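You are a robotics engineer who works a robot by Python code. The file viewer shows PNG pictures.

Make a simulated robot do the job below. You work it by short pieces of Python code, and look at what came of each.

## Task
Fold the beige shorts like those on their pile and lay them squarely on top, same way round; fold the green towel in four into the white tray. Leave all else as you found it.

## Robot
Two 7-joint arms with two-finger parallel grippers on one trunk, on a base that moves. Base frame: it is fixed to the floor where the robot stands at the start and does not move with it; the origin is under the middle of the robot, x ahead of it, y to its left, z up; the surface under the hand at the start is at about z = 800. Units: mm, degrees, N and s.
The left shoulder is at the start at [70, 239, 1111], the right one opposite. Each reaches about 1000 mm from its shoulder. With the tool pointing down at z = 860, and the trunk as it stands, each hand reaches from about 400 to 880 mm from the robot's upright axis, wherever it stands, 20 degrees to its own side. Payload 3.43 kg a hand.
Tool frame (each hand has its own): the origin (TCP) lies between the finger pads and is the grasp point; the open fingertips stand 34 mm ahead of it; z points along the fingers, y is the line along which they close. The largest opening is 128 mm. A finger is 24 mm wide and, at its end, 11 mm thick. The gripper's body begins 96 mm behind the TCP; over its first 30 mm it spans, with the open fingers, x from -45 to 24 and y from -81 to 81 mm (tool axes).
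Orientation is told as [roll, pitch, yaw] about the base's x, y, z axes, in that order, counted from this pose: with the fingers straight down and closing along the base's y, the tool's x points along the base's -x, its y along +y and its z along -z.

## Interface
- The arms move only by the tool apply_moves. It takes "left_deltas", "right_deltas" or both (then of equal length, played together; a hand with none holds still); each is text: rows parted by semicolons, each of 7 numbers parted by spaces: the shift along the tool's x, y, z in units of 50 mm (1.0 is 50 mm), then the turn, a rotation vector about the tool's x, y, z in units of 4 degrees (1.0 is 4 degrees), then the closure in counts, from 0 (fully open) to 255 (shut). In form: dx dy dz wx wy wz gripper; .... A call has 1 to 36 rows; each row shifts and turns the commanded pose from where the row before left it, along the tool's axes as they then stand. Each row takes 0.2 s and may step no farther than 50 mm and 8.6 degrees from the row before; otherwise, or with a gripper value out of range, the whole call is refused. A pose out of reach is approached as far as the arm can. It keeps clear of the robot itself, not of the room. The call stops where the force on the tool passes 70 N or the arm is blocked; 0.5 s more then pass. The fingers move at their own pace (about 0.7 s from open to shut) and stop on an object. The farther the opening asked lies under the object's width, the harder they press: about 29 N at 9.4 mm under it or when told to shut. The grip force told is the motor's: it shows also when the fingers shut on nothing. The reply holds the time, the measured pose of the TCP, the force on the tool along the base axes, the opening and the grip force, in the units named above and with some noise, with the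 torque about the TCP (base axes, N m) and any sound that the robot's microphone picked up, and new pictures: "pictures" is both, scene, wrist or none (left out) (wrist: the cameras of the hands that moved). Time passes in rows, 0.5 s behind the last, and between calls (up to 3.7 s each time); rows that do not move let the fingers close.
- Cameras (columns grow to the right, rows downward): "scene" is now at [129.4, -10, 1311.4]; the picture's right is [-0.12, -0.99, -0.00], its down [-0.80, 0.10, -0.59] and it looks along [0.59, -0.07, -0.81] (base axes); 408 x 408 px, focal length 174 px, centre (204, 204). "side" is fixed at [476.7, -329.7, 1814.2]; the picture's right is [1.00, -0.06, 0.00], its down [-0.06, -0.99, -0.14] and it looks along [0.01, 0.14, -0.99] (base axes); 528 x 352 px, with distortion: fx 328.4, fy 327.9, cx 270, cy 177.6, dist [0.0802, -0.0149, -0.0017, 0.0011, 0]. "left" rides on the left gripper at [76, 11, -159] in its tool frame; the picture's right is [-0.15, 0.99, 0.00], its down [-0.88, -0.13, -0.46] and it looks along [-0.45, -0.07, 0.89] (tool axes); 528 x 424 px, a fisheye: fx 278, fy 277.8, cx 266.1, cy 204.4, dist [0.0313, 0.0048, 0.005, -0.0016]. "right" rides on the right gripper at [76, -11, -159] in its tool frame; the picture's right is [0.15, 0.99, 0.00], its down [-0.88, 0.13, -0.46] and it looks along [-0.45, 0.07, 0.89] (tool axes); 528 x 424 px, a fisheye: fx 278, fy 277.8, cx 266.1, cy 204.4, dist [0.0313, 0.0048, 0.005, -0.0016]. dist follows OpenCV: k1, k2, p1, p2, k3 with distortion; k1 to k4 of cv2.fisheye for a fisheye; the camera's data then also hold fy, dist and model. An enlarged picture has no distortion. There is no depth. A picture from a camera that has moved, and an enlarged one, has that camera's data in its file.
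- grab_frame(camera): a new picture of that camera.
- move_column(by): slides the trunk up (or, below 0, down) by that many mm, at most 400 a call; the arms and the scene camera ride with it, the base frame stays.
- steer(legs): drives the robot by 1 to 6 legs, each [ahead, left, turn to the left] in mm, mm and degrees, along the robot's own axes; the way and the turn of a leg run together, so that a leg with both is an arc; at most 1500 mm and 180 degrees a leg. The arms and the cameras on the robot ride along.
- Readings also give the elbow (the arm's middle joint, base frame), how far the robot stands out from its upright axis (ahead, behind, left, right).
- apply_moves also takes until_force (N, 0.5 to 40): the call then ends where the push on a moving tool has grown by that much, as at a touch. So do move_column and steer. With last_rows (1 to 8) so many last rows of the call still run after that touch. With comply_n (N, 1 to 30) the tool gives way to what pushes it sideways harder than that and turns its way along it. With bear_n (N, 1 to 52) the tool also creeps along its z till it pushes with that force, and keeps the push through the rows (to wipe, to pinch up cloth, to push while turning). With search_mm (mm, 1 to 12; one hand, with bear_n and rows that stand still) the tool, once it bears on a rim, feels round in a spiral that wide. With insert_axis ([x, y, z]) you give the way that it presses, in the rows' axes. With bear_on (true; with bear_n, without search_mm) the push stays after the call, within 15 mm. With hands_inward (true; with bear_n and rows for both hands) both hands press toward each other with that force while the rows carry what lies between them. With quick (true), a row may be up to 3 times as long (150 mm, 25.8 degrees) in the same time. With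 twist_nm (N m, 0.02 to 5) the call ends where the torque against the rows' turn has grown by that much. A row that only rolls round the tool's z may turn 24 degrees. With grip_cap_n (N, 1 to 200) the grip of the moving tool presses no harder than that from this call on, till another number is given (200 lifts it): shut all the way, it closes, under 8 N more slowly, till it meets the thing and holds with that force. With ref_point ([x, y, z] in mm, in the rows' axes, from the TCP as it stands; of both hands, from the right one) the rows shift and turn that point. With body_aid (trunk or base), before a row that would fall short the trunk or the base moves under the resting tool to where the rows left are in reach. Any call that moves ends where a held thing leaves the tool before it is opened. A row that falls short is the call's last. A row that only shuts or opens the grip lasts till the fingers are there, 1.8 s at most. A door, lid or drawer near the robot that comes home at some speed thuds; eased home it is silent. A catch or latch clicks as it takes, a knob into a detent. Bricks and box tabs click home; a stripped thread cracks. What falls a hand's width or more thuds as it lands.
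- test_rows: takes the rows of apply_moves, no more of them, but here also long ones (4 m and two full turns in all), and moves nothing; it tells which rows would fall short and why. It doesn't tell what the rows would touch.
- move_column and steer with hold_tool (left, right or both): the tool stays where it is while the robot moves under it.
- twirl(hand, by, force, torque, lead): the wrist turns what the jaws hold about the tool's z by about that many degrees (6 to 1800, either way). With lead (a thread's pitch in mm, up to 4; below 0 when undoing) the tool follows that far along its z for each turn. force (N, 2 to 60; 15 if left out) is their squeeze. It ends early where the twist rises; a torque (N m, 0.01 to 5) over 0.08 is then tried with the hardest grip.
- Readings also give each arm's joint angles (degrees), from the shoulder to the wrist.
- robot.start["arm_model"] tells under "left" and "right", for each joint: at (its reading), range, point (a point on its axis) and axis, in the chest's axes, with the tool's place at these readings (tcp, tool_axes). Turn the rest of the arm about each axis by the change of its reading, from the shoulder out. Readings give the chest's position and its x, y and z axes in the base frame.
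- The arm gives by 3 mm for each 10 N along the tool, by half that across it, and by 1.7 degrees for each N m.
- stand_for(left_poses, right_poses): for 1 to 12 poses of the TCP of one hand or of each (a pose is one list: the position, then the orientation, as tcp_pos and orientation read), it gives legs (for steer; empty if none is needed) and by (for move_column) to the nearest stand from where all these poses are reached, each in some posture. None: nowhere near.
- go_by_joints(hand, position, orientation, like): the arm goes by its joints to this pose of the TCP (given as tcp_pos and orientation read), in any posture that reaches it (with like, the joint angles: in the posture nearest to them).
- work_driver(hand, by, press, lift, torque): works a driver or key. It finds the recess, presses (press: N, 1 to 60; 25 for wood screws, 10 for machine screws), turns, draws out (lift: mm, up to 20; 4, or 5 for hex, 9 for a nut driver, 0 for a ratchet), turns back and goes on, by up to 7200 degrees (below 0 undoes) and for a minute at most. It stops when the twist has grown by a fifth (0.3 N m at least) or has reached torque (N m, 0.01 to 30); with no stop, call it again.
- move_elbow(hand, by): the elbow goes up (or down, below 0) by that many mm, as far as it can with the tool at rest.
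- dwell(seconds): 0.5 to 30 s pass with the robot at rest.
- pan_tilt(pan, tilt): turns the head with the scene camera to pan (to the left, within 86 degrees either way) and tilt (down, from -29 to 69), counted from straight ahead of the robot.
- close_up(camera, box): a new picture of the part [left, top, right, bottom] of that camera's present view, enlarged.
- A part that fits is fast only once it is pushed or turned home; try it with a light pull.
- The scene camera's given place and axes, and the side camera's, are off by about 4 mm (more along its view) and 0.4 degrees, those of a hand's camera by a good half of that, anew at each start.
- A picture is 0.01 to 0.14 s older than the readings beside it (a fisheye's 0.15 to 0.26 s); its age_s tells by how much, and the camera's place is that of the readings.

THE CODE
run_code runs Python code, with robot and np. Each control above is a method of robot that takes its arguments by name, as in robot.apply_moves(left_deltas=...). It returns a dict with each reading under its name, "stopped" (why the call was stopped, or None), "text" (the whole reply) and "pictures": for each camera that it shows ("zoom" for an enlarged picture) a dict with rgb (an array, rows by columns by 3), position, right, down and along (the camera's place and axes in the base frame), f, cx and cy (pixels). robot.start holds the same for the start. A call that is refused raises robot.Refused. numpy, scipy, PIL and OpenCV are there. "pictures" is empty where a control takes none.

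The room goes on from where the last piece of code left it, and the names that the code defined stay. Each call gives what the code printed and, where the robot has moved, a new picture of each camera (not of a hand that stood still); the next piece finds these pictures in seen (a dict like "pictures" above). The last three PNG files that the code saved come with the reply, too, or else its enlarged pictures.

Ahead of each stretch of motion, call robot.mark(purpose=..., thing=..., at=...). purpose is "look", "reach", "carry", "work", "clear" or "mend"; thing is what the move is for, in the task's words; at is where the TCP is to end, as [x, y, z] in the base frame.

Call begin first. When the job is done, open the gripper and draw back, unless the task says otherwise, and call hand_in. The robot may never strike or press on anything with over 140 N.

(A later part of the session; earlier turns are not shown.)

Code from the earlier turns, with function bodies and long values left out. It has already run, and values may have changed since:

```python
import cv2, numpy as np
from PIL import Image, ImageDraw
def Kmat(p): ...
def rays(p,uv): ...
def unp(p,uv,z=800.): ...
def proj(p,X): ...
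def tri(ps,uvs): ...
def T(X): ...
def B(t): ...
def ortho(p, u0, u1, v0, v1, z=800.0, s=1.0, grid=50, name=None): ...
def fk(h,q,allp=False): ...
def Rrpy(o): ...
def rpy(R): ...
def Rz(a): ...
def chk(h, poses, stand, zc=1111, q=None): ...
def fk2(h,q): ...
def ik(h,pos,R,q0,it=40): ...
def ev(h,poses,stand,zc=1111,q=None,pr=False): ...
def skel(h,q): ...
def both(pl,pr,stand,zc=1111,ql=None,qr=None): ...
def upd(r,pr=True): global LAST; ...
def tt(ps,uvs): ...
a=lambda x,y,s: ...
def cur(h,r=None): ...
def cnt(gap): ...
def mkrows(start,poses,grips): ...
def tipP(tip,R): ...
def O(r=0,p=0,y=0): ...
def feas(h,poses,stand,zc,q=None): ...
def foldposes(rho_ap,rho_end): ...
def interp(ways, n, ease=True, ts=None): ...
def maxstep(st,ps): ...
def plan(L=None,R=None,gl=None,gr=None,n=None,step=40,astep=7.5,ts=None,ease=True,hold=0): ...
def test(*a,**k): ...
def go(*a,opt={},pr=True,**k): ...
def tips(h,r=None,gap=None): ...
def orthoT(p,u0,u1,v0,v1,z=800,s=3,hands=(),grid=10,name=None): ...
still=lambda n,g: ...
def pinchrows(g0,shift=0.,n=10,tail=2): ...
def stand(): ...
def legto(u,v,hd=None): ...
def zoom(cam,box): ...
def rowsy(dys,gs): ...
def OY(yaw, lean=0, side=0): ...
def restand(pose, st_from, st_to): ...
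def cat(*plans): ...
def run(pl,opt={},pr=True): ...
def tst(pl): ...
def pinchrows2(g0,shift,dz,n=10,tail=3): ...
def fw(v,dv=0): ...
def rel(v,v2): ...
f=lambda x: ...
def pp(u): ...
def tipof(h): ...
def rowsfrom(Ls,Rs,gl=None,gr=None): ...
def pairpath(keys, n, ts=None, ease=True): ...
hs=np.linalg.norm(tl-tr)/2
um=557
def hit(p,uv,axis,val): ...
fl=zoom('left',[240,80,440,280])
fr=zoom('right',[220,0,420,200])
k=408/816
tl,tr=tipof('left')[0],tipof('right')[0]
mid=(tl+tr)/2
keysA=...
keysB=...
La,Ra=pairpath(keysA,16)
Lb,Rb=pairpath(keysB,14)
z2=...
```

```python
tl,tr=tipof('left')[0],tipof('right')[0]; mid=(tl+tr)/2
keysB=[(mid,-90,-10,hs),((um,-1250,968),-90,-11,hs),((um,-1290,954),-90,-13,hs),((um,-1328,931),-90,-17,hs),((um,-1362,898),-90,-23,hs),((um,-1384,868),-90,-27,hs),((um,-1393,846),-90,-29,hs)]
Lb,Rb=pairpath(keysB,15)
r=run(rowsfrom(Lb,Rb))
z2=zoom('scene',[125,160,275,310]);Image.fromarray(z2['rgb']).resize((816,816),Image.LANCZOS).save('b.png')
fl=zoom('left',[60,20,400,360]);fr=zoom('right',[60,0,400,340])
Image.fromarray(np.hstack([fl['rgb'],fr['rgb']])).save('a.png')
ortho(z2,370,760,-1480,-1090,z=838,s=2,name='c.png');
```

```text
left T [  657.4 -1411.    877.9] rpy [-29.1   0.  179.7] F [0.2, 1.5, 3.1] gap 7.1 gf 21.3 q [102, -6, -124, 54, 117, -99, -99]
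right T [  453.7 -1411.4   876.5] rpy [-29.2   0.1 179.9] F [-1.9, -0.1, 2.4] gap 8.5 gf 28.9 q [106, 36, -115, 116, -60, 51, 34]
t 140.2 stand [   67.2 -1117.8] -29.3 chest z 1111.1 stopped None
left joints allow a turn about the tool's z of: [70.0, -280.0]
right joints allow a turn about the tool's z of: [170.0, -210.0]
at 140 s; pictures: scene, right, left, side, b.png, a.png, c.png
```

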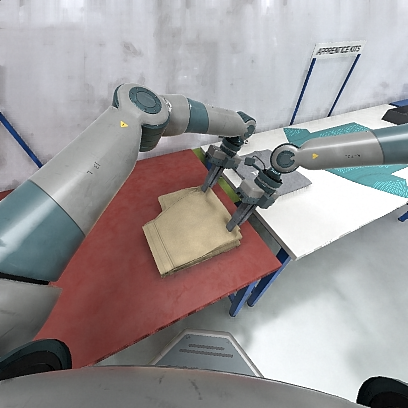

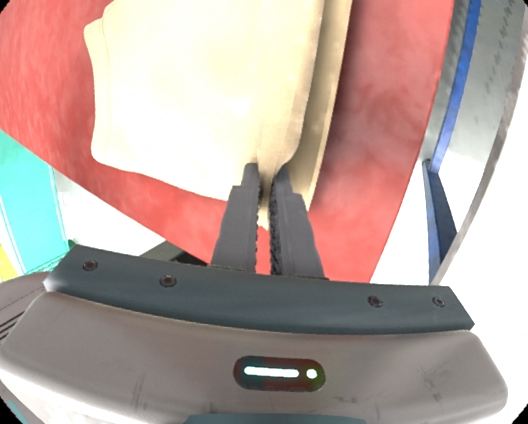

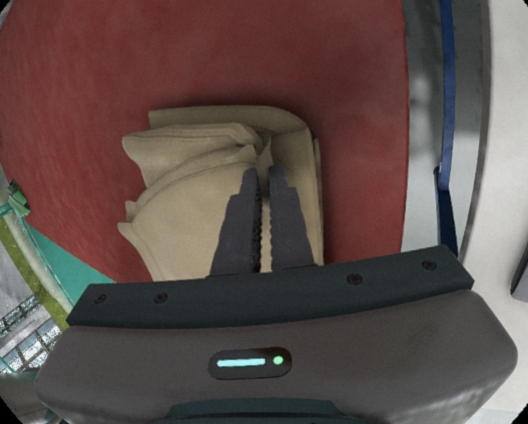

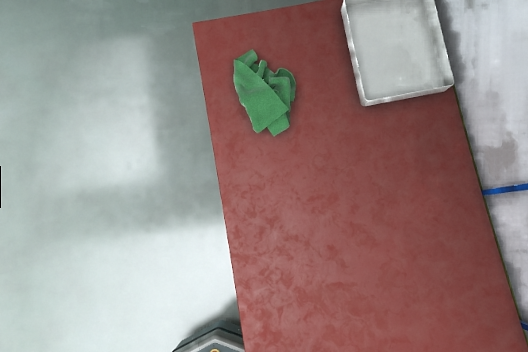

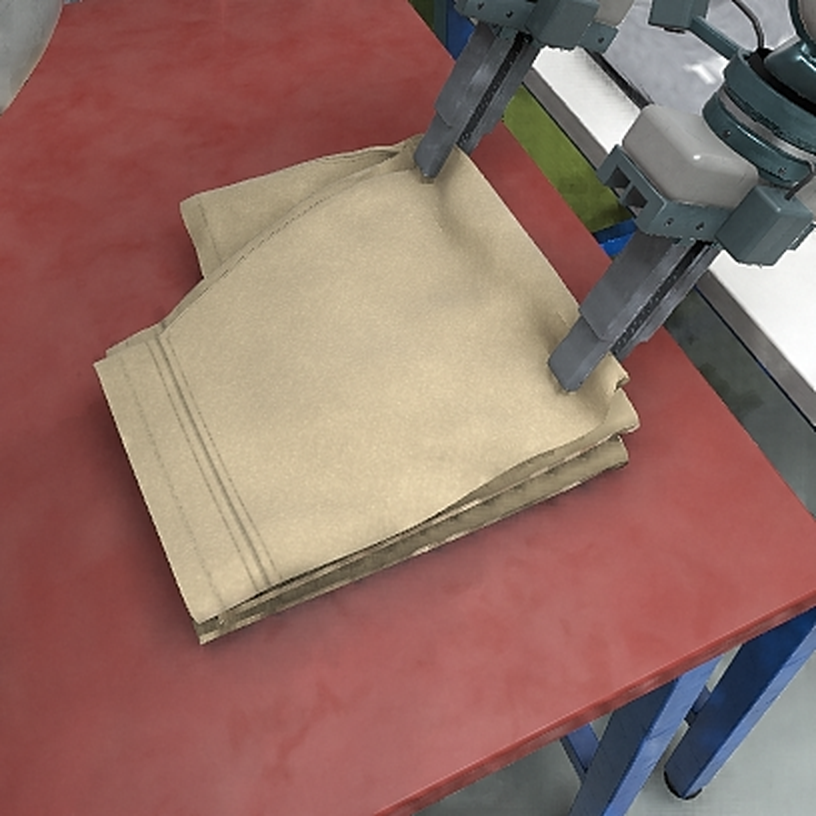

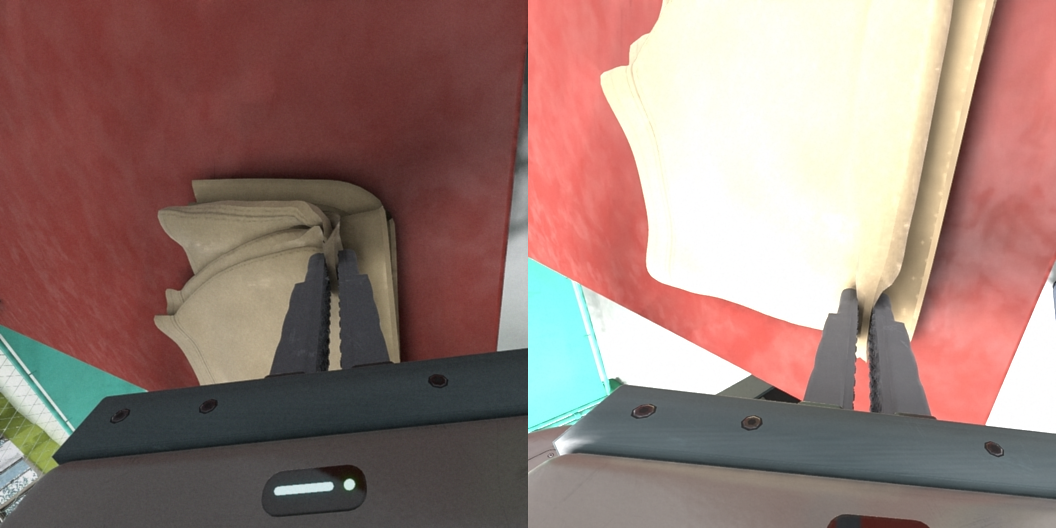

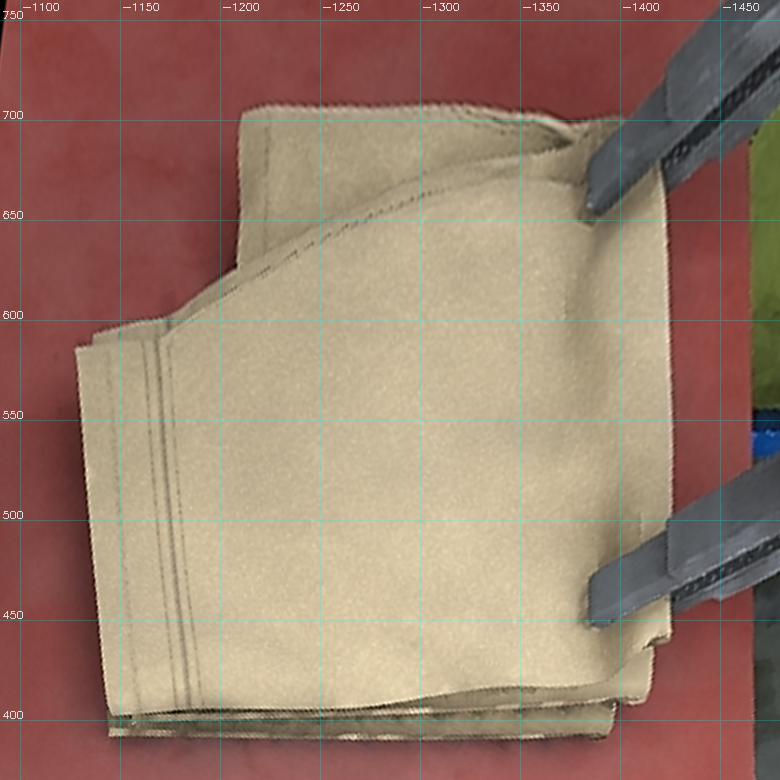

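```python
tl,Rl=tipof('left');tr,Rr=tipof('right')
robot.mark(purpose='carry',thing='folded beige shorts onto the pile',at=B([660,-1425,880]).tolist())
r=go([tipP(tl+[2,-14,2],Rl)],[tipP(tr+[2,-7,2],Rr)],n=3,pr=False)
pl,Rl=cur('left');pr_,Rr=cur('right')
tl=tipof('left')[0];tr=tipof('right')[0]
g=cnt(26)
p0=({'left_deltas':still(3,g),'right_deltas':still(3,g)},{})
Lw=[tipP(tl+[0,-16,14],OY(-180,0,26)),tipP(tl+[0,-40,48],OY(-180,0,18)),tipP(tl+[0,-25,110],OY(-170,0,8))]
Rw=[tipP(tr+[0,-16,14],OY(-180,0,26)),tipP(tr+[0,-40,48],OY(-180,0,18)),tipP(tr+[-10,-35,110],OY(-170,0,8))]
P=cat(p0,plan(Lw,Rw,gl=g,gr=g,step=18))
if tst(P):
    robot.mark(purpose='clear',thing='beige shorts on the pile',at=B(Lw[-1][0]).tolist())
    r=run(P)
    z2=zoom('scene',[125,160,275,310]);Image.fromarray(z2['rgb']).resize((816,816),Image.LANCZOS).save('b.png')
    fl=zoom('left',[20,20,400,400]);fr=zoom('right',[20,0,400,380])
    Image.fromarray(np.hstack([fl['rgb'],fr['rgb']])).save('a.png')
    ortho(z2,370,760,-1480,-1090,z=838,s=2,name='c.png');
```

```text
12 rows: every row is in reach
left T [  660.7 -1436.3   992.3] rpy [  -8.     1.3 -170. ] F [0.2, -0.1, -0.6] gap 26.2 gf 0.1 q [114, 4, -116, 66, 121, -87, -87]
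right T [  447.2 -1439.5   991.1] rpy [  -7.8    1.2 -170.2] F [-0.7, -0.4, -0.2] gap 26.5 gf 0.1 q [123, 31, -113, 117, -61, 68, 36]
t 150.4 stand [   67.2 -1117.8] -29.3 chest z 1110.6 stopped None
left joints allow a turn about the tool's z of: [90.0, -270.0]
right joints allow a turn about the tool's z of: [160.0, -220.0]
at 150 s; pictures: scene, right, left, side, b.png, a.png, c.png
```

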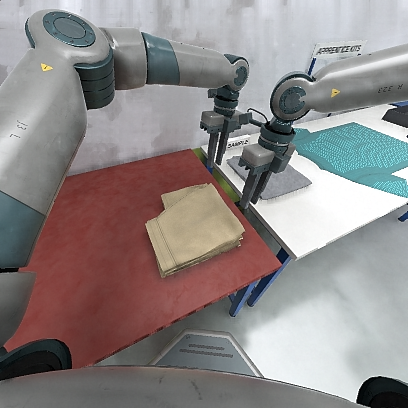

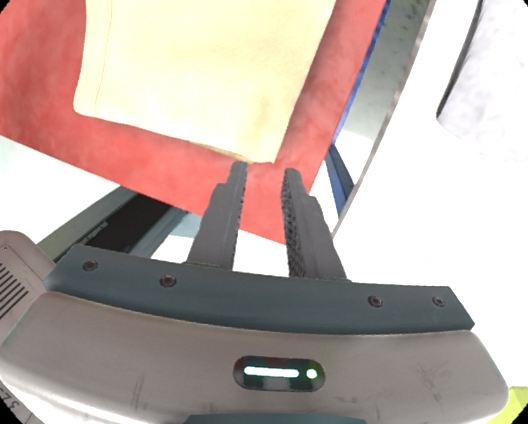

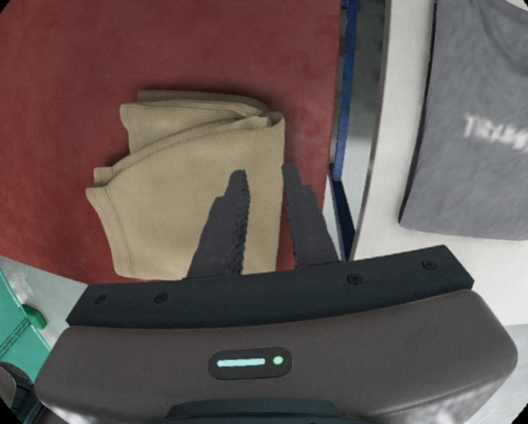

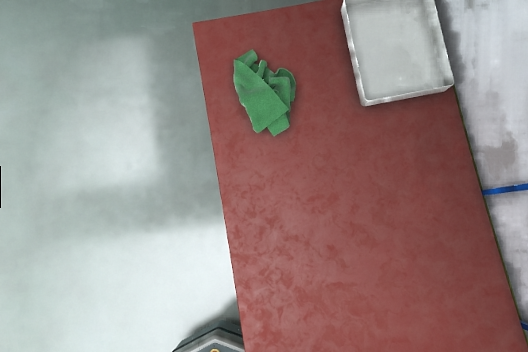

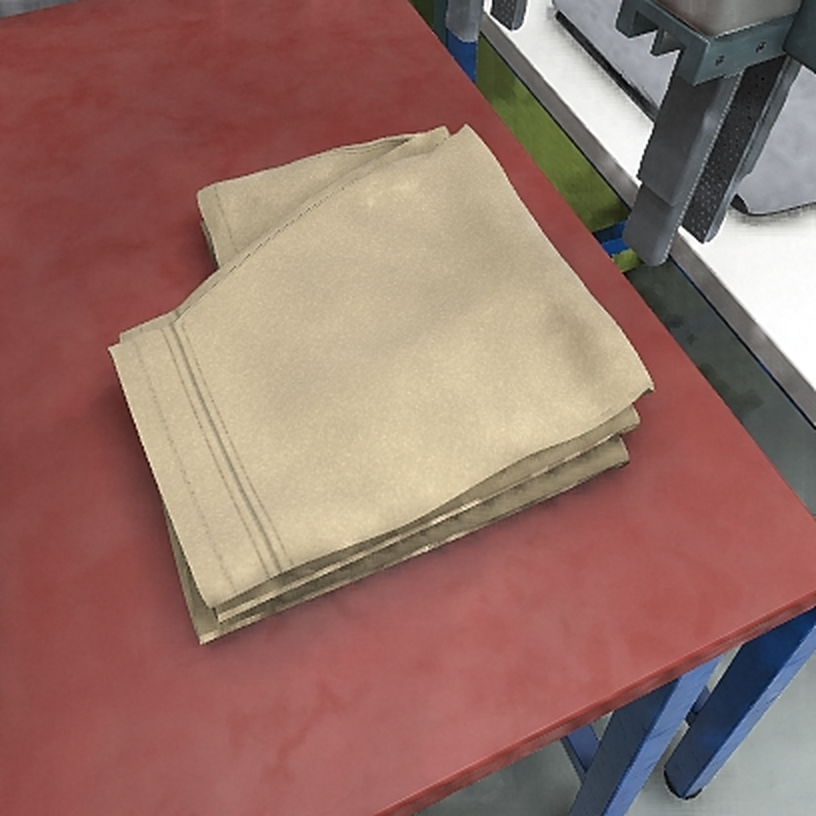

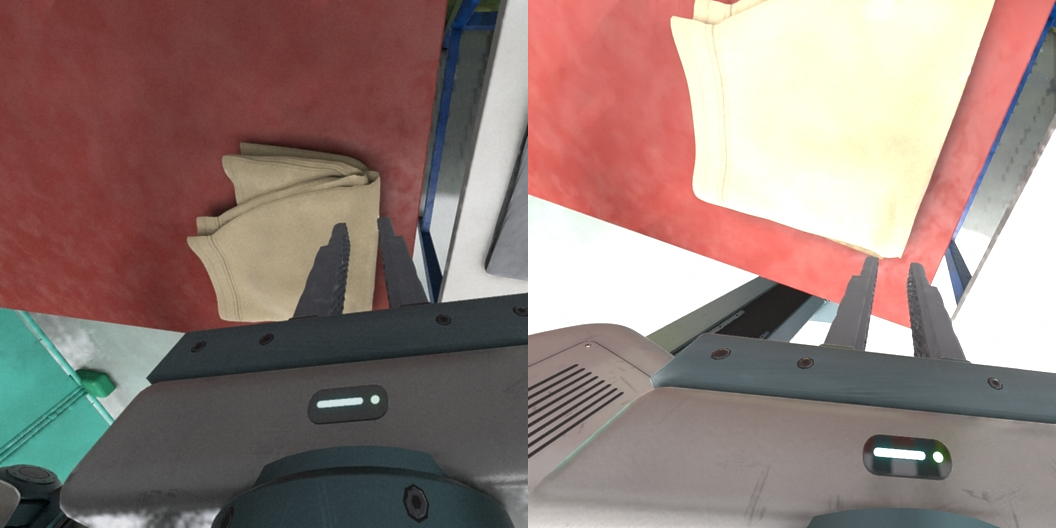

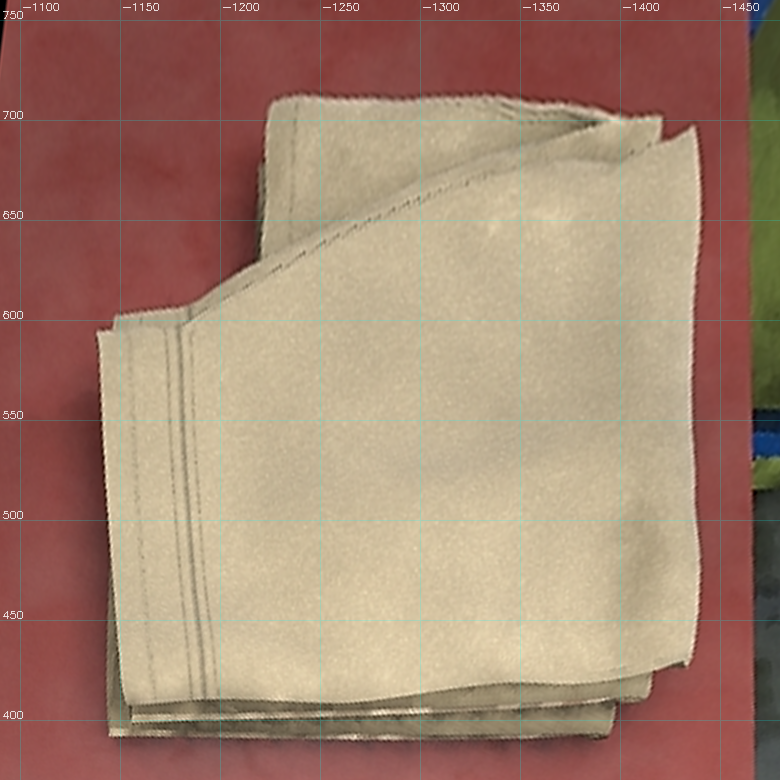

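```python
zt=zoom('side',[215,42,315,142]);Image.fromarray(zt['rgb']).resize((1056,1056),Image.LANCZOS).save('a.png')
ortho(zt,370,640,-150,210,z=812,s=3,name='b.png')
ztr=zoom('side',[325,0,475,125]);ortho(ztr,720,1120,-160,260,z=845,s=2,name='c.png');
```

```text
at 150 s; pictures: a.png, b.png, c.png
```

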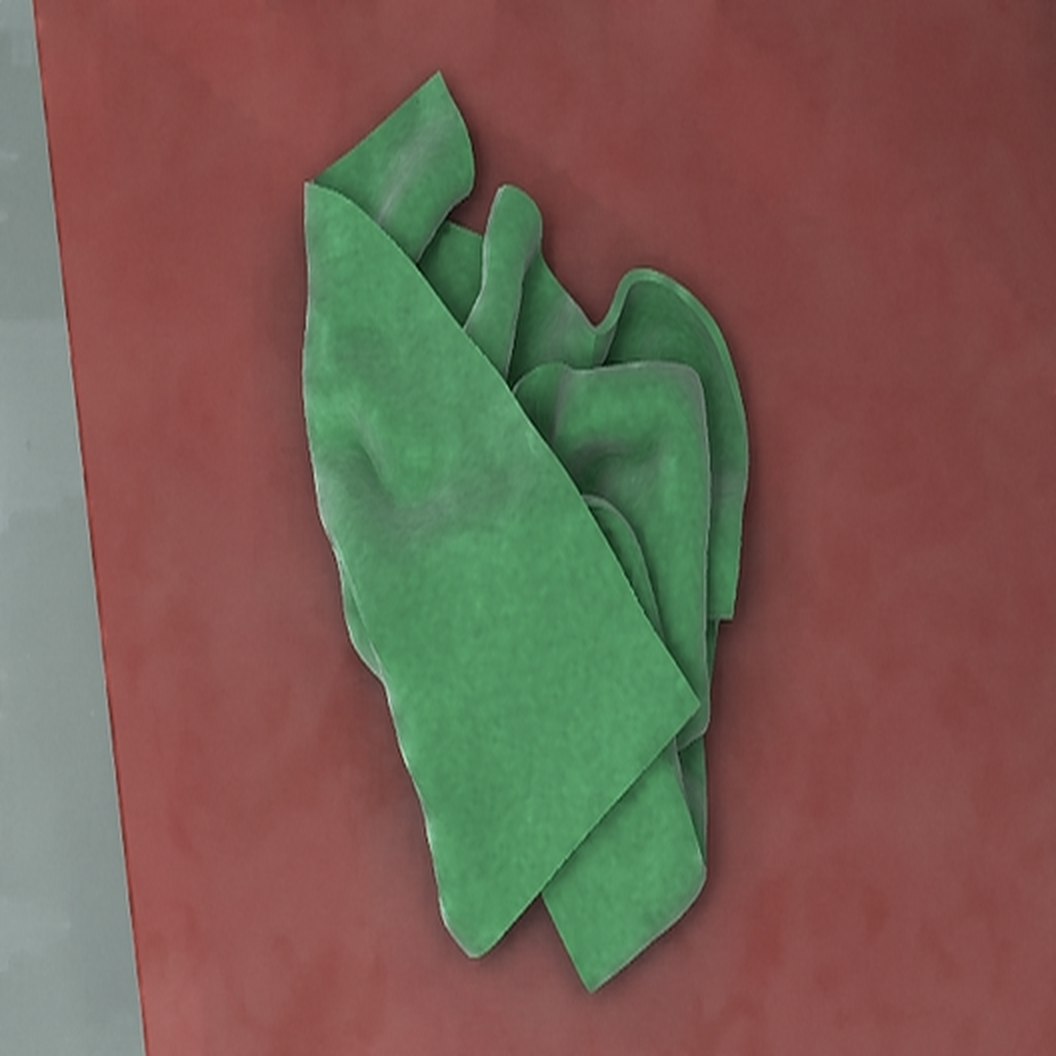

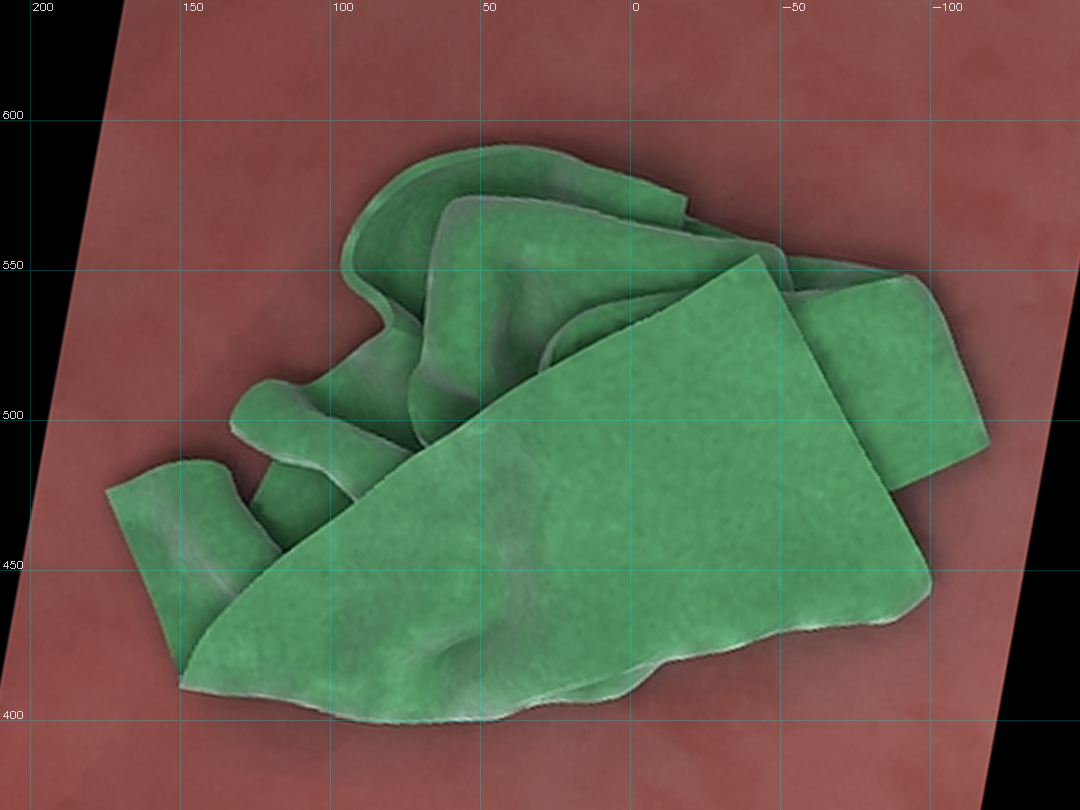

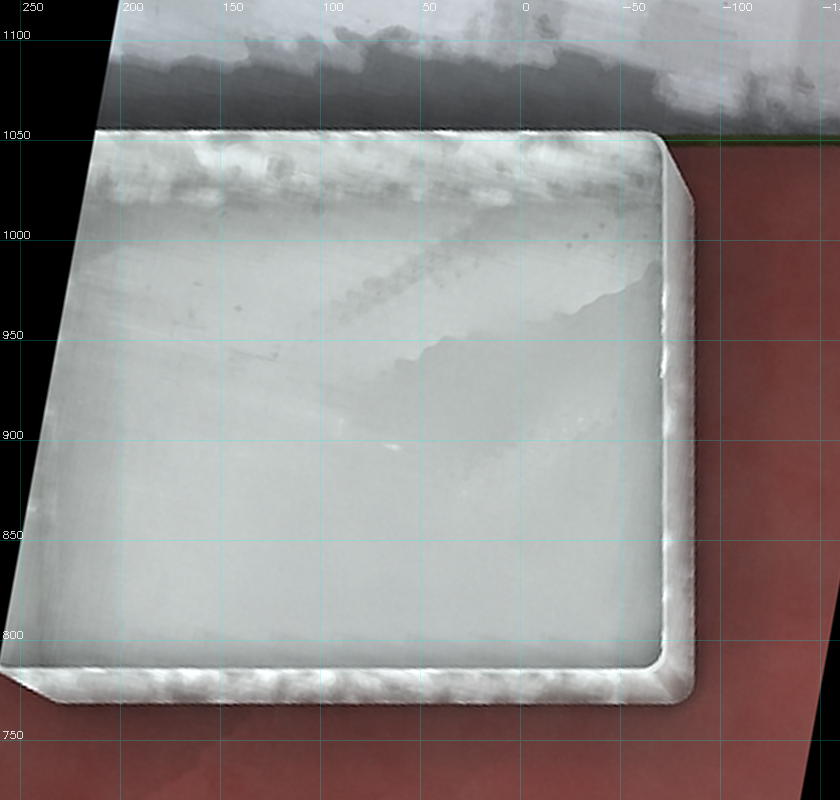

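```python
robot.mark(purpose='reach',thing='green towel',at=B([674,43,992]).tolist())
r=upd(robot.steer(legs=[legto(0,20,0)]))
zs2=zoom('scene',[130,165,290,305]);Image.fromarray(zs2['rgb']).resize((zs2['rgb'].shape[1]*2,zs2['rgb'].shape[0]*2),Image.LANCZOS).save('a.png')
```

```text
left T [656.4  34.1 992.2] rpy [  -8.     1.3 -140.3] F [0.2, 0.4, -0.1] gap 26.2 gf 0.0 q [114, 4, -116, 66, 121, -87, -87]
right T [472.6 -74.4 990.9] rpy [  -7.8    1.2 -140.5] F [-0.5, -0.4, 0.2] gap 26.5 gf 0.2 q [123, 31, -113, 117, -61, 68, 36]
t 156.4 stand [-17.  16.] 0.5 chest z 1110.6 stopped None
at 156 s; pictures: scene, right, left, side, a.png
```

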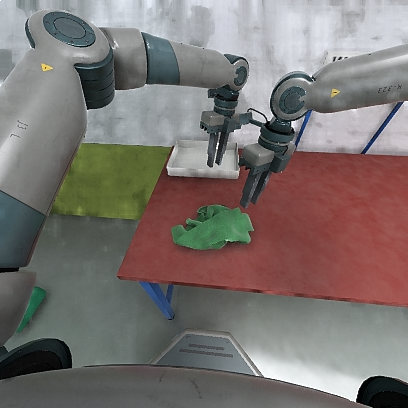

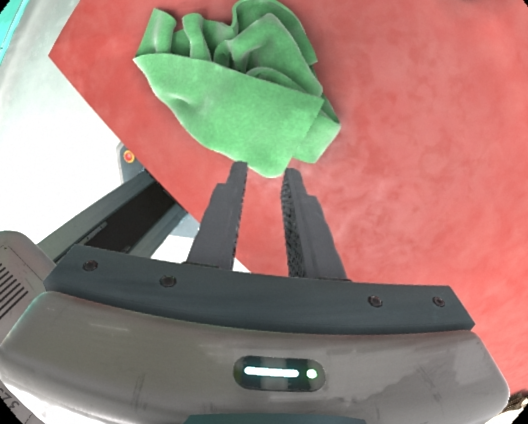

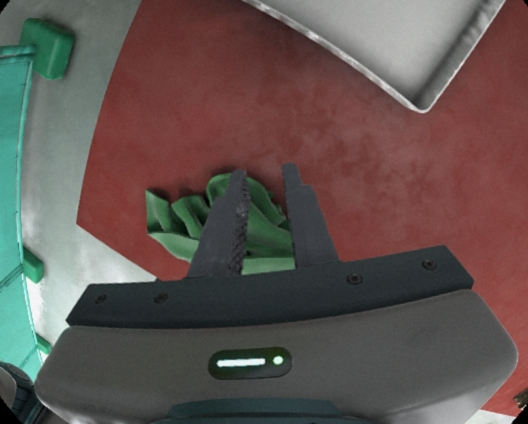

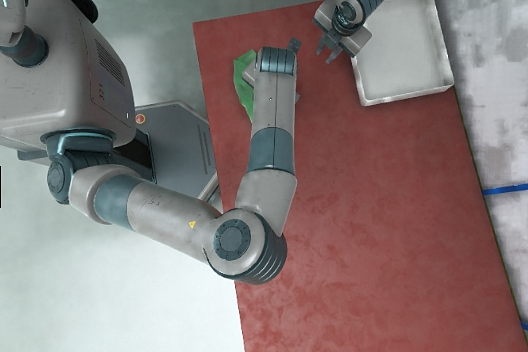

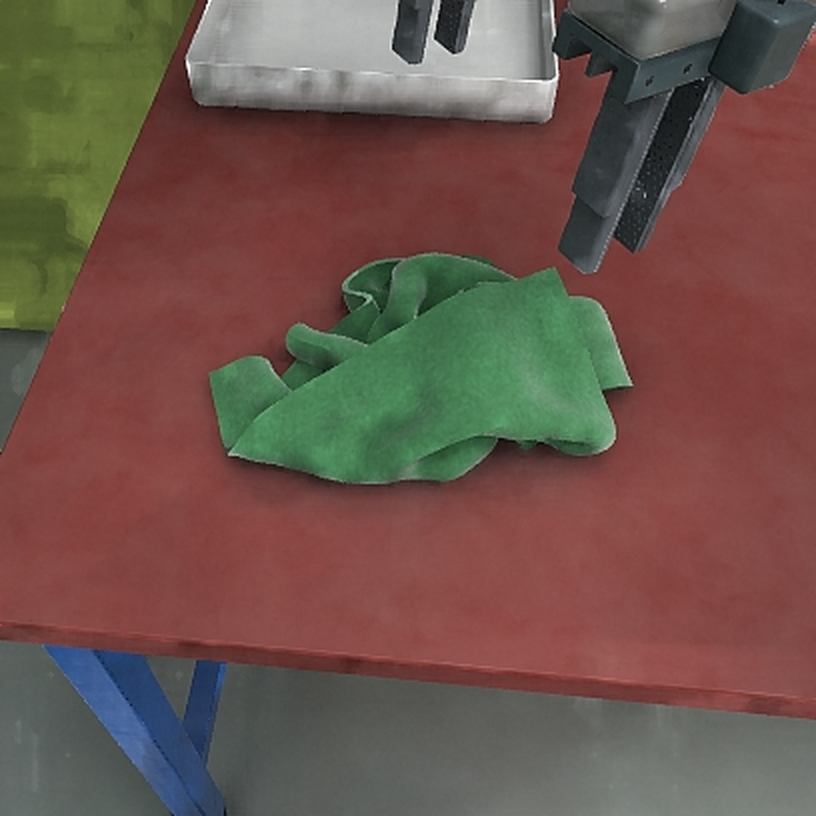

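```python
S2=dict(seen)
wr=zoom('right',[120,0,350,190]);Image.fromarray(wr['rgb']).resize((wr['rgb'].shape[1]*2,wr['rgb'].shape[0]*2),Image.LANCZOS).save('a.png')
wl=zoom('left',[130,160,240,270]);Image.fromarray(wl['rgb']).resize((1056,1056),Image.LANCZOS).save('b.png')
h2=lambda x,y:a(x,y,.5)
print('A',tt([zt,zs2,S2['right']],[h2(700,704),h2(555,267),(324,98)]))
print('B',tt([zt,zs2,S2['right'],S2['left']],[h2(440,70),h2(210,374),(154,8),(146,189)]))
print('kink',tt([zt,zs2,S2['right'],S2['left']],[h2(305,183),h2(229,455),(133,59),(147,233)]))
print('C',tt([zt,zs2,S2['right']],[h2(592,993),h2(633,386),(314,163)]))
```

```text
A (array([551.9, -90.1, 804.4]), [53.9, 36.5, 27.3])
B (array([469.1, 175. , 801.2]), [8.0, 3.5, 4.0, 1.9])
kink (array([400.6, 140.9, 809.8]), [17.2, 7.4, 6.7, 4.6])
C (array([ 488.2, -175. ,  727.7]), [77.6, 56.9, 40.0])
at 156 s; pictures: a.png, b.png
```

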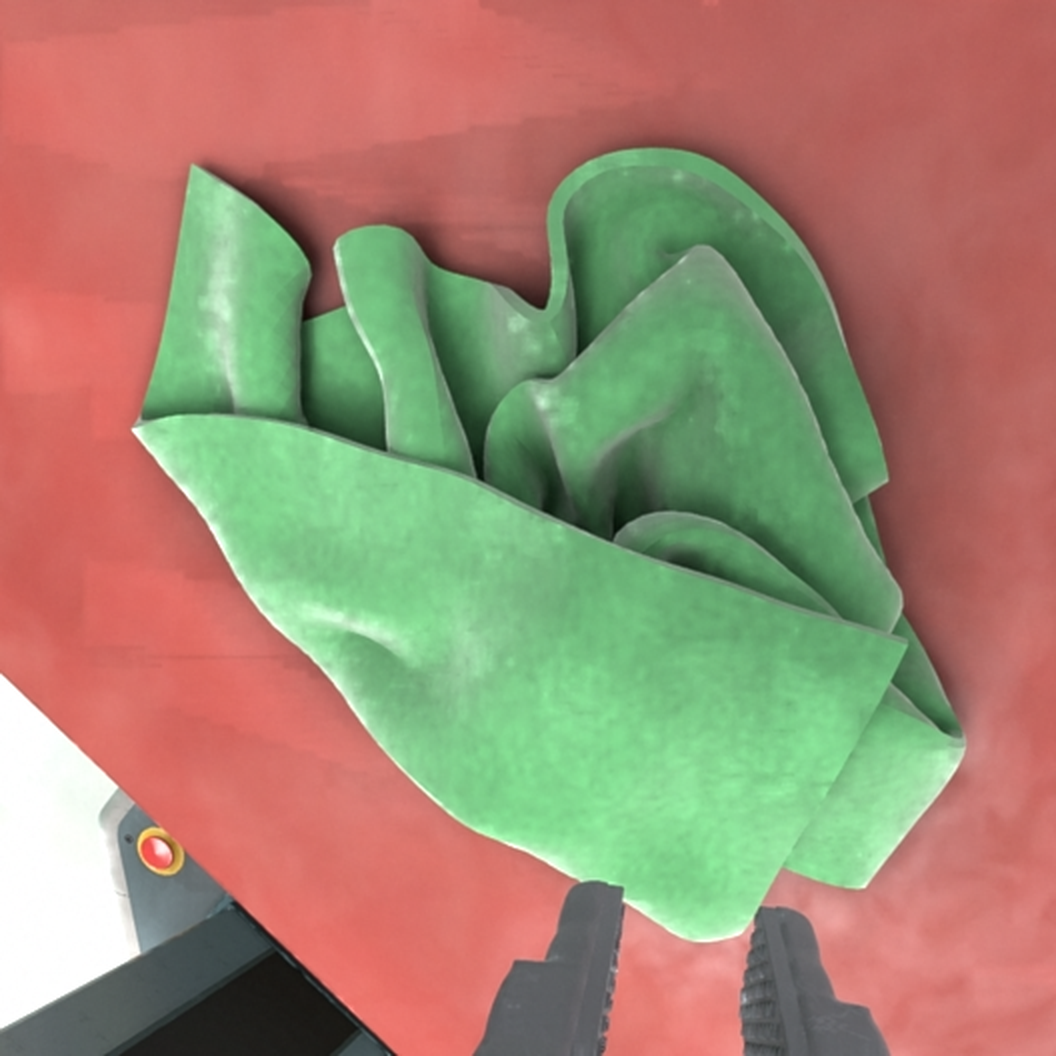

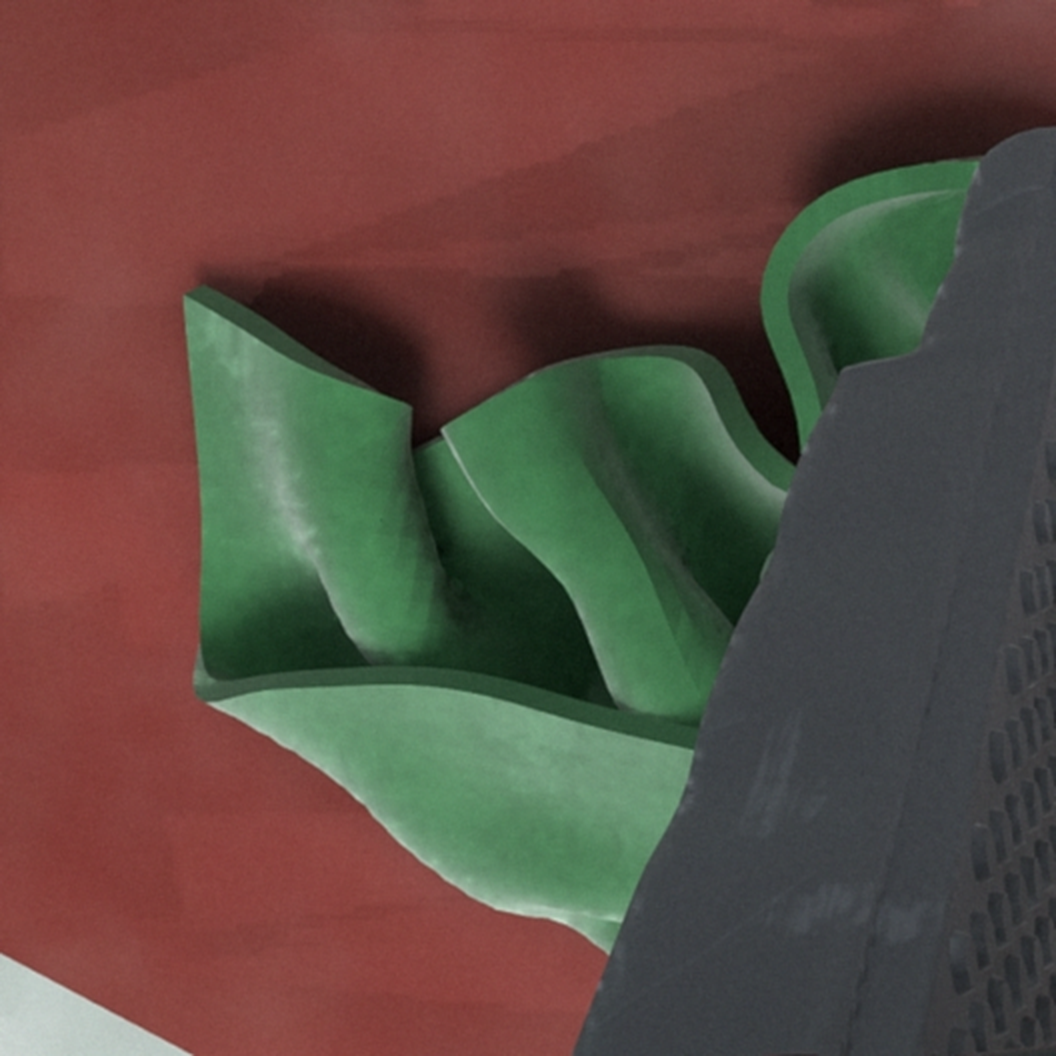

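```python
print(zt['rgb'].shape,zs2['rgb'].shape,wr['rgb'].shape,wl['rgb'].shape)
def sc(p,W): 
    k=p['rgb'].shape[1]/W; return lambda x,y:a(x,y,k)
ft,fs,fwr,fwl=sc(zt,1056),sc(zs2,816),sc(wr,1056),sc(wl,1056)
print('A',tt([zt,zs2,wr],[ft(700,704),fs(555,267),fwr(908,643)]))
print('B',tt([zt,zs2,wr,wl],[ft(440,70),fs(210,374),fwr(192,164),fwl(184,296)]))
print('kink',tt([zt,zs2,wr,wl],[ft(305,183),fs(229,455),fwr(133,428),fwl(196,695)]))
print('C',tt([zt,zs2,wr],[ft(592,993),fs(633,386),fwr(864,889)]))
print('B ridge',tt([zt,wr,wl],[ft(473,185),fwr(311,270),fwl(411,407)]))
print('D',tt([zt,wr],[ft(734,618),fwr(888,481)]))
print('fold under A',tt([zt,wr],[ft(709,728),fwr(901,605)]))
print('heap top',tt([zt,wr],[ft(693,369),fwr(705,246)]))
```

```text
(354, 528, 3) (408, 408, 3) (528, 528, 3) (528, 528, 3)
A (array([551.6, -90.8, 804.8]), [53.3, 36.9, 26.1])
B (array([468.8, 174.5, 802.5]), [8.3, 4.0, 3.4, 2.6])
kink (array([400.5, 140.4, 810.8]), [17.3, 7.7, 6.7, 5.0])
C (array([ 488.5, -175.6,  727.3]), [77.0, 57.2, 38.9])
B ridge (array([477.3, 124.3, 808.9]), [14.5, 8.3, 6.2])
D (array([598.3, -14.8, 466.1]), [2.6, 2.6])
fold under A (array([567.1, -76. , 466.7]), [7.0, 7.0])
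heap top (array([599.8, 148.1, 451.9]), [8.2, 8.2])
at 156 s; pictures: none, as the robot has not moved
```

```python
ft=lambda x,y:((x+.5)*.5-.5,(y+.5)*354/1056-.5)
print('A',tt([zt,zs2,wr],[ft(700,704),fs(555,267),fwr(908,643)]))
print('B',tt([zt,zs2,wr,wl],[ft(440,70),fs(210,374),fwr(192,164),fwl(184,296)]))
print('kink',tt([zt,zs2,wr,wl],[ft(305,183),fs(229,455),fwr(133,428),fwl(196,695)]))
print('C',tt([zt,zs2,wr],[ft(592,993),fs(633,386),fwr(864,889)]))
print('B ridge',tt([zt,wr,wl],[ft(473,185),fwr(311,270),fwl(411,407)]))
print('D',tt([zt,wr],[ft(734,618),fwr(888,481)]))
print('fold under A',tt([zt,wr],[ft(709,728),fwr(901,605)]))
print('heap top',tt([zt,wr],[ft(693,369),fwr(705,246)]))
# edge A->kink by scene / wrist epipolar matching
import scipy.interpolate as si
es=np.array([fs(*p) for p in [(555,267),(520,278),(480,282),(450,295),(420,316),(370,345),(300,385),(255,420),(229,455)]])
es=np.vstack([np.linspace(es[i],es[i+1],30) for i in range(len(es)-1)])
for p in [(870,630),(830,616),(780,601),(700,575),(600,537),(480,479),(350,441),(220,414)]:
    c=[tri([wr,zs2],[fwr(*p),e]) for e in es]; b=min(c,key=lambda x:x[1][0]); print(p,T(b[0]),b[1])
```

```text
A (array([545.3, -59.6, 854.6]), [5.3, 2.1, 3.7])
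B (array([469.3, 176.3, 804.6]), [8.3, 4.6, 2.3, 3.3])
kink (array([402.5, 145.1, 816.3]), [8.9, 6.2, 1.2, 4.8])
C (array([ 486.6, -119.5,  803.4]), [6.8, 3.2, 4.9])
B ridge (array([481.5, 128.3, 821.7]), [3.8, 4.9, 2.0])
D (array([567.8, -26.7, 834.1]), [4.2, 4.2])
fold under A (array([551.6, -55.1, 828.5]), [4.3, 4.3])
heap top (array([562.8,  42.3, 855.1]), [3.1, 3.1])
(870, 630) [536.4 -52.1 857.4] [0.1, 0.1]
(830, 616) [530.6 -42.  858.2] [0.0, 0.0]
(780, 601) [522.9 -30.2 861.4] [0.1, 0.1]
(700, 575) [511.7 -11.7 869.6] [0.2, 0.2]
(600, 537) [498.   13.1 868.6] [0.1, 0.1]
(480, 479) [479.9  49.8 847.6] [0.2, 0.2]
(350, 441) [456.4  86.3 836.9] [0.2, 0.2]
(220, 414) [429.2 121.9 827.3] [0.1, 0.1]
at 156 s; pictures: none, as the robot has not moved
```

```python
w2=zoom('right',[280,55,360,135]);s2=zoom('scene',[225,200,265,240])
Image.fromarray(np.hstack([w2['rgb'],cv2.resize(s2['rgb'],(528,528),interpolation=cv2.INTER_CUBIC)])).save('a.png')
Image.fromarray(np.hstack([ortho(zt,480,600,-130,10,z=835,s=4,grid=20),ortho(wr,480,600,-130,10,z=835,s=4,grid=20)])).save('b.png')
print(T(wr['position']))
print('C fold',tt([zt,zs2,wr],[ft(706,868),fs(594,298),fwr(965,742)]))
print('A right edge end',tt([zt,zs2,wr],[ft(488,950),fs(616,432),fwr(745,928)]))
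```

```text
[ 536.   -36.  1151.7]
C fold (array([542.7, -95.6, 825.1]), [4.3, 3.8, 5.3])
A right edge end (array([ 444.5, -101.9,  810.7]), [6.6, 3.9, 3.7])
at 156 s; pictures: a.png, b.png
```

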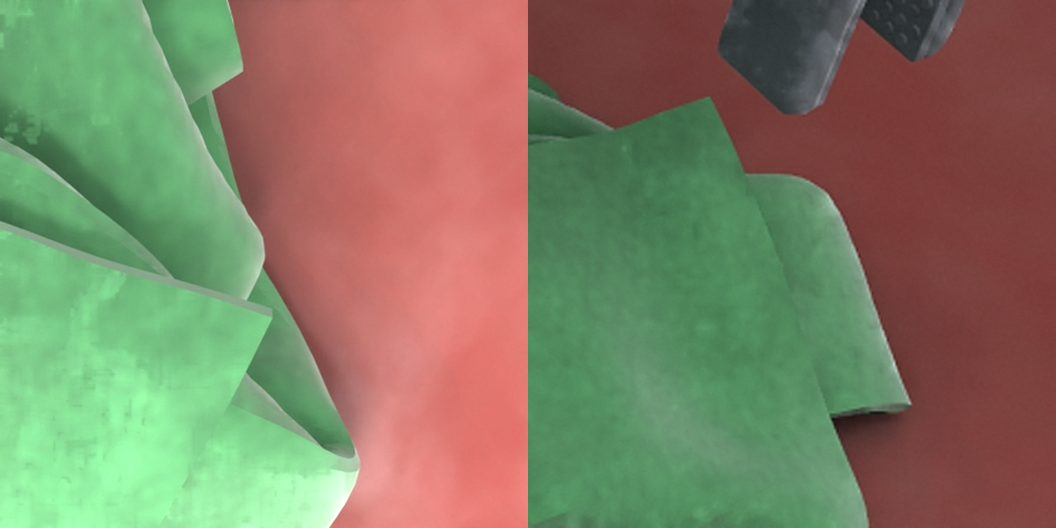

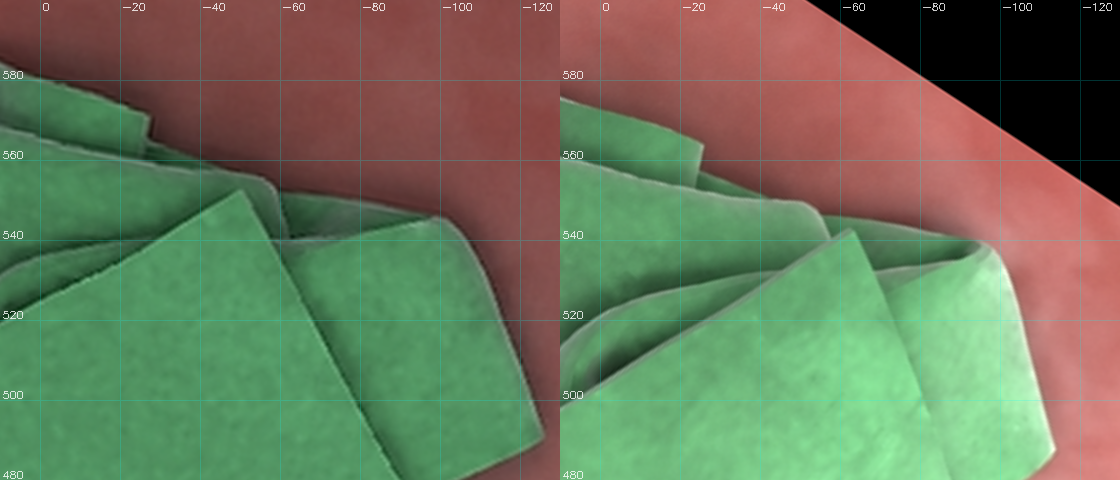

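```python
def OL(yaw,lean):
    # hand of that yaw; lean>0: fingers point toward the tool's +y side
    return Rz(yaw+90)@OY(-90,lean)
print(OL(-60,-28)[:,2],OL(-155,8)[:,2],OL(-155,8)[:,1])
RA=OL(-60,-28); RB=OL(-155,8)
PA=np.array([538-14*.86,-46-14*.5,845]); PB=np.array([455.4+13*.42,169.7-13*.906,803])
Lw=[tipP((520,140,930),OL(-152,4)),tipP(PB-38*RB[:,2],RB)]
Rw=[tipP((510,-70,955),OL(-85,-15)),tipP(PA-50*RA[:,2],RA)]
P=plan(Lw,Rw,gl=cnt(36),gr=cnt(36),hold=1)
tst(plan(Lw+[tipP(PB,RB)],Rw+[tipP(PA,RA)]))
if tst(P):
    robot.mark(purpose='reach',thing='green towel, two corners',at=B(tipP(PA,RA)[0]).tolist())
    r=run(P)
    fl=zoom('left',[170,70,370,270]);fr=zoom('right',[170,70,370,270])
    Image.fromarray(np.hstack([fl['rgb'],fr['rgb']])).save('a.png')
    orthoT(fl,390,530,90,230,z=805,s=4,hands=['left'],grid=20,name='b.png');
```

```text
[-0.4 -0.2 -0.9] [ 0.1 -0.1 -1. ] [ 0.4 -0.9  0.1]
16 rows: every row is in reach
16 rows: every row is in reach
left T [456.9 167.4 873.4] rpy [   7.8   -0.2 -154.8] F [-0.6, 0.2, 1.0] gap 36.0 gf 0.0 q [115, 37, -122, 129, 93, -58, -69]
right T [559.8 -32.2 919.5] rpy [-28.    0.  -60.1] F [0.5, -0.1, 0.9] gap 36.4 gf 0.0 q [101, 10, -106, 76, -60, 103, -56]
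t 160.9 stand [-17.1  15.9] 0.5 chest z 1110.4 stopped None
left joints allow a turn about the tool's z of: [100.0, -240.0]
right joints allow a turn about the tool's z of: [250.0, -120.0]
at 161 s; pictures: scene, right, left, side, a.png, b.png
```

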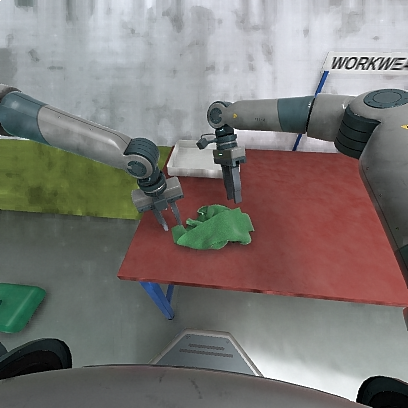

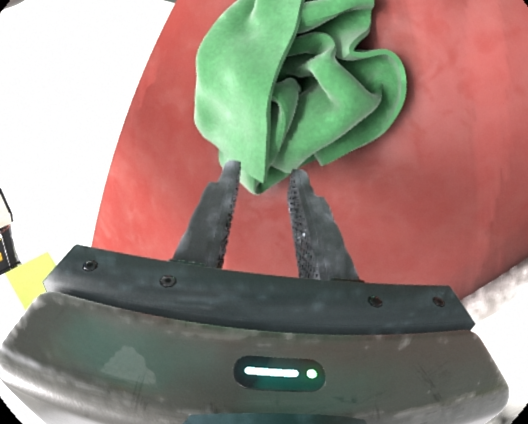

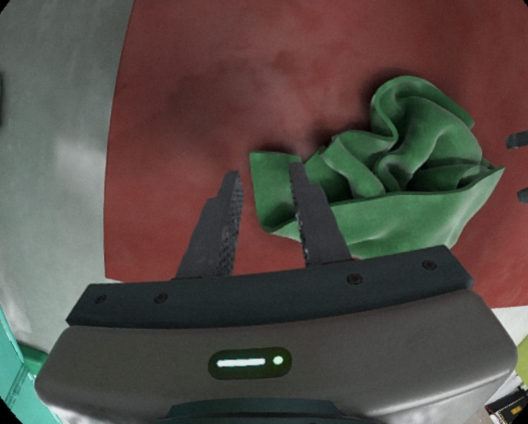

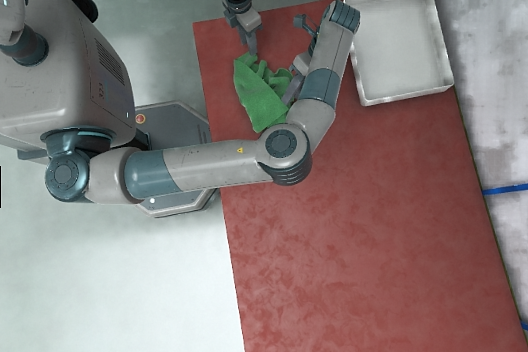

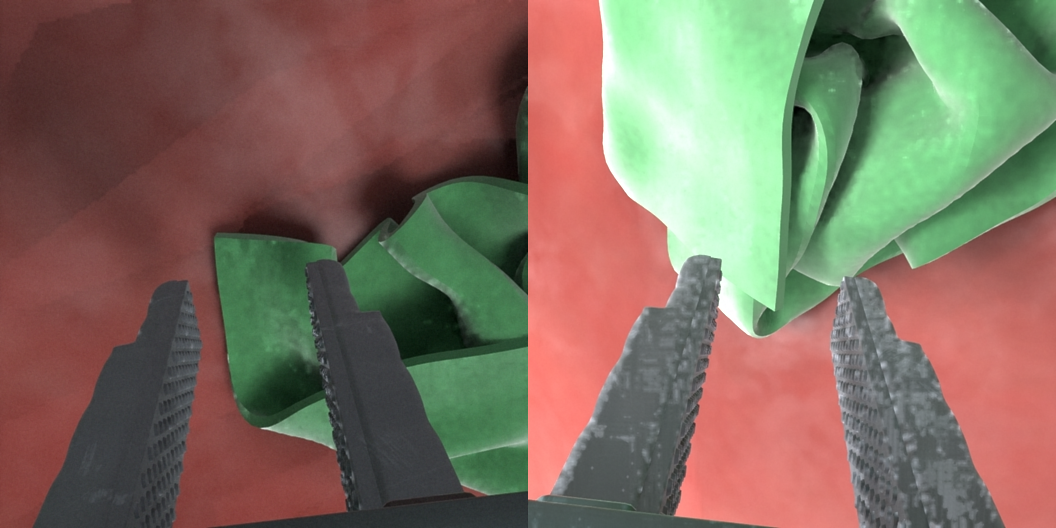

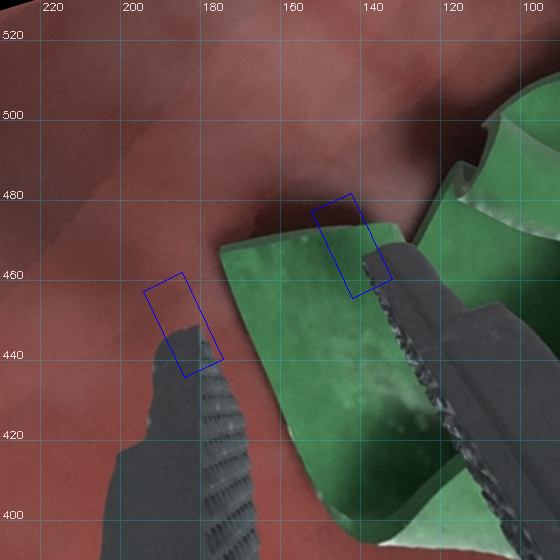

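```python
XA,e=tt([wr,fr,seen['left']],[fwr(908,643),(248,309),(504,168)]);print(XA,e, tt([wr,fr],[fwr(908,643),(248,309)]))
print('in tool frame rel PA',RA.T@(XA-PA))
def epi(p1,pts1,p2,curve):
    cv=np.array(curve,float);cv=np.vstack([np.linspace(cv[i],cv[i+1],30) for i in range(len(cv)-1)]);out=[]
    for p in pts1:
        b=min((tri([p1,p2],[p,e]) for e in cv),key=lambda x:x[1][0]); out.append((T(b[0]),b[1][0]))
    return out
for X,e in epi(wr,[fwr(*p) for p in [(880,633),(850,623),(820,613)]],fr,[(251,309),(253,250),(255,180),(262,110),(280,40)]): print('A edge',X,e,RA.T@(X-PA))
for X,e in epi(wr,[fwr(*p) for p in [(835,612),(800,578),(760,546),(890,690),(920,712)]],fr,[(232,325),(250,295),(272,258),(296,210),(318,150),(332,85)]): print('C edge',X,e,RA.T@(X-PA))
```

```text
[540.9 -62.2 858.1] [1.5, 1.5, 2.1] (array([542.2, -61.1, 861.9]), [0.2, 0.2])
in tool frame rel PA [-15.5   1.2 -15.4]
A edge [537.9 -54.1 860.7] 0.1 [ -6.9   1.3 -18.4]
A edge [533.6 -46.8 862.8] 0.1 [  1.6   0.2 -20.2]
A edge [529.3 -39.6 864.8] 0.2 [  9.9  -0.8 -22. ]
C edge [532.1 -42.4 844.6] 0.1 [ 6.1  9.5 -4.7]
C edge [530.2 -29.  847.9] 0.0 [18.7 12.5 -9.9]
C edge [527.4 -15.7 852. ] 0.1 [ 31.6  14.2 -15.5]
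C edge [530.6 -71.8 821.9] 0.1 [-18.6   6.1  22.9]
C edge [533.5 -82.5 826.4] 0.0 [-29.3   1.5  20.3]
at 161 s; pictures: none, as the robot has not moved
```

```python
PA2=PA+RA@np.array([-4,1,-2.]); PB2=PB+np.array([-5*.906,-5*.42,-0.5])+np.array([.42,-.906,0])*1.0
r=go([tipP(PB2,RB)],[tipP(PA2,RA)],n=6,hold=1)
fl=zoom('left',[190,90,350,250]);fr=zoom('right',[190,90,350,250])
Image.fromarray(np.hstack([fl['rgb'],fr['rgb']])).save('a.png')
```

```text
left T [454.8 158.7 839. ] rpy [   8.     0.3 -155.3] F [-0.5, 1.3, 6.3] gap 36.0 gf 0.0 q [112, 35, -124, 129, 87, -56, -65]
right T [543.7 -48.1 876.6] rpy [-28.    0.  -60.1] F [0.3, 0.3, 1.1] gap 36.4 gf 0.0 q [99, 13, -109, 81, -62, 98, -54]
t 162.5 stand [-17.1  15.9] 0.5 chest z 1110.3 stopped None
left joints allow a turn about the tool's z of: [100.0, -240.0]
right joints allow a turn about the tool's z of: [240.0, -120.0]
at 163 s; pictures: scene, right, left, side, a.png
```

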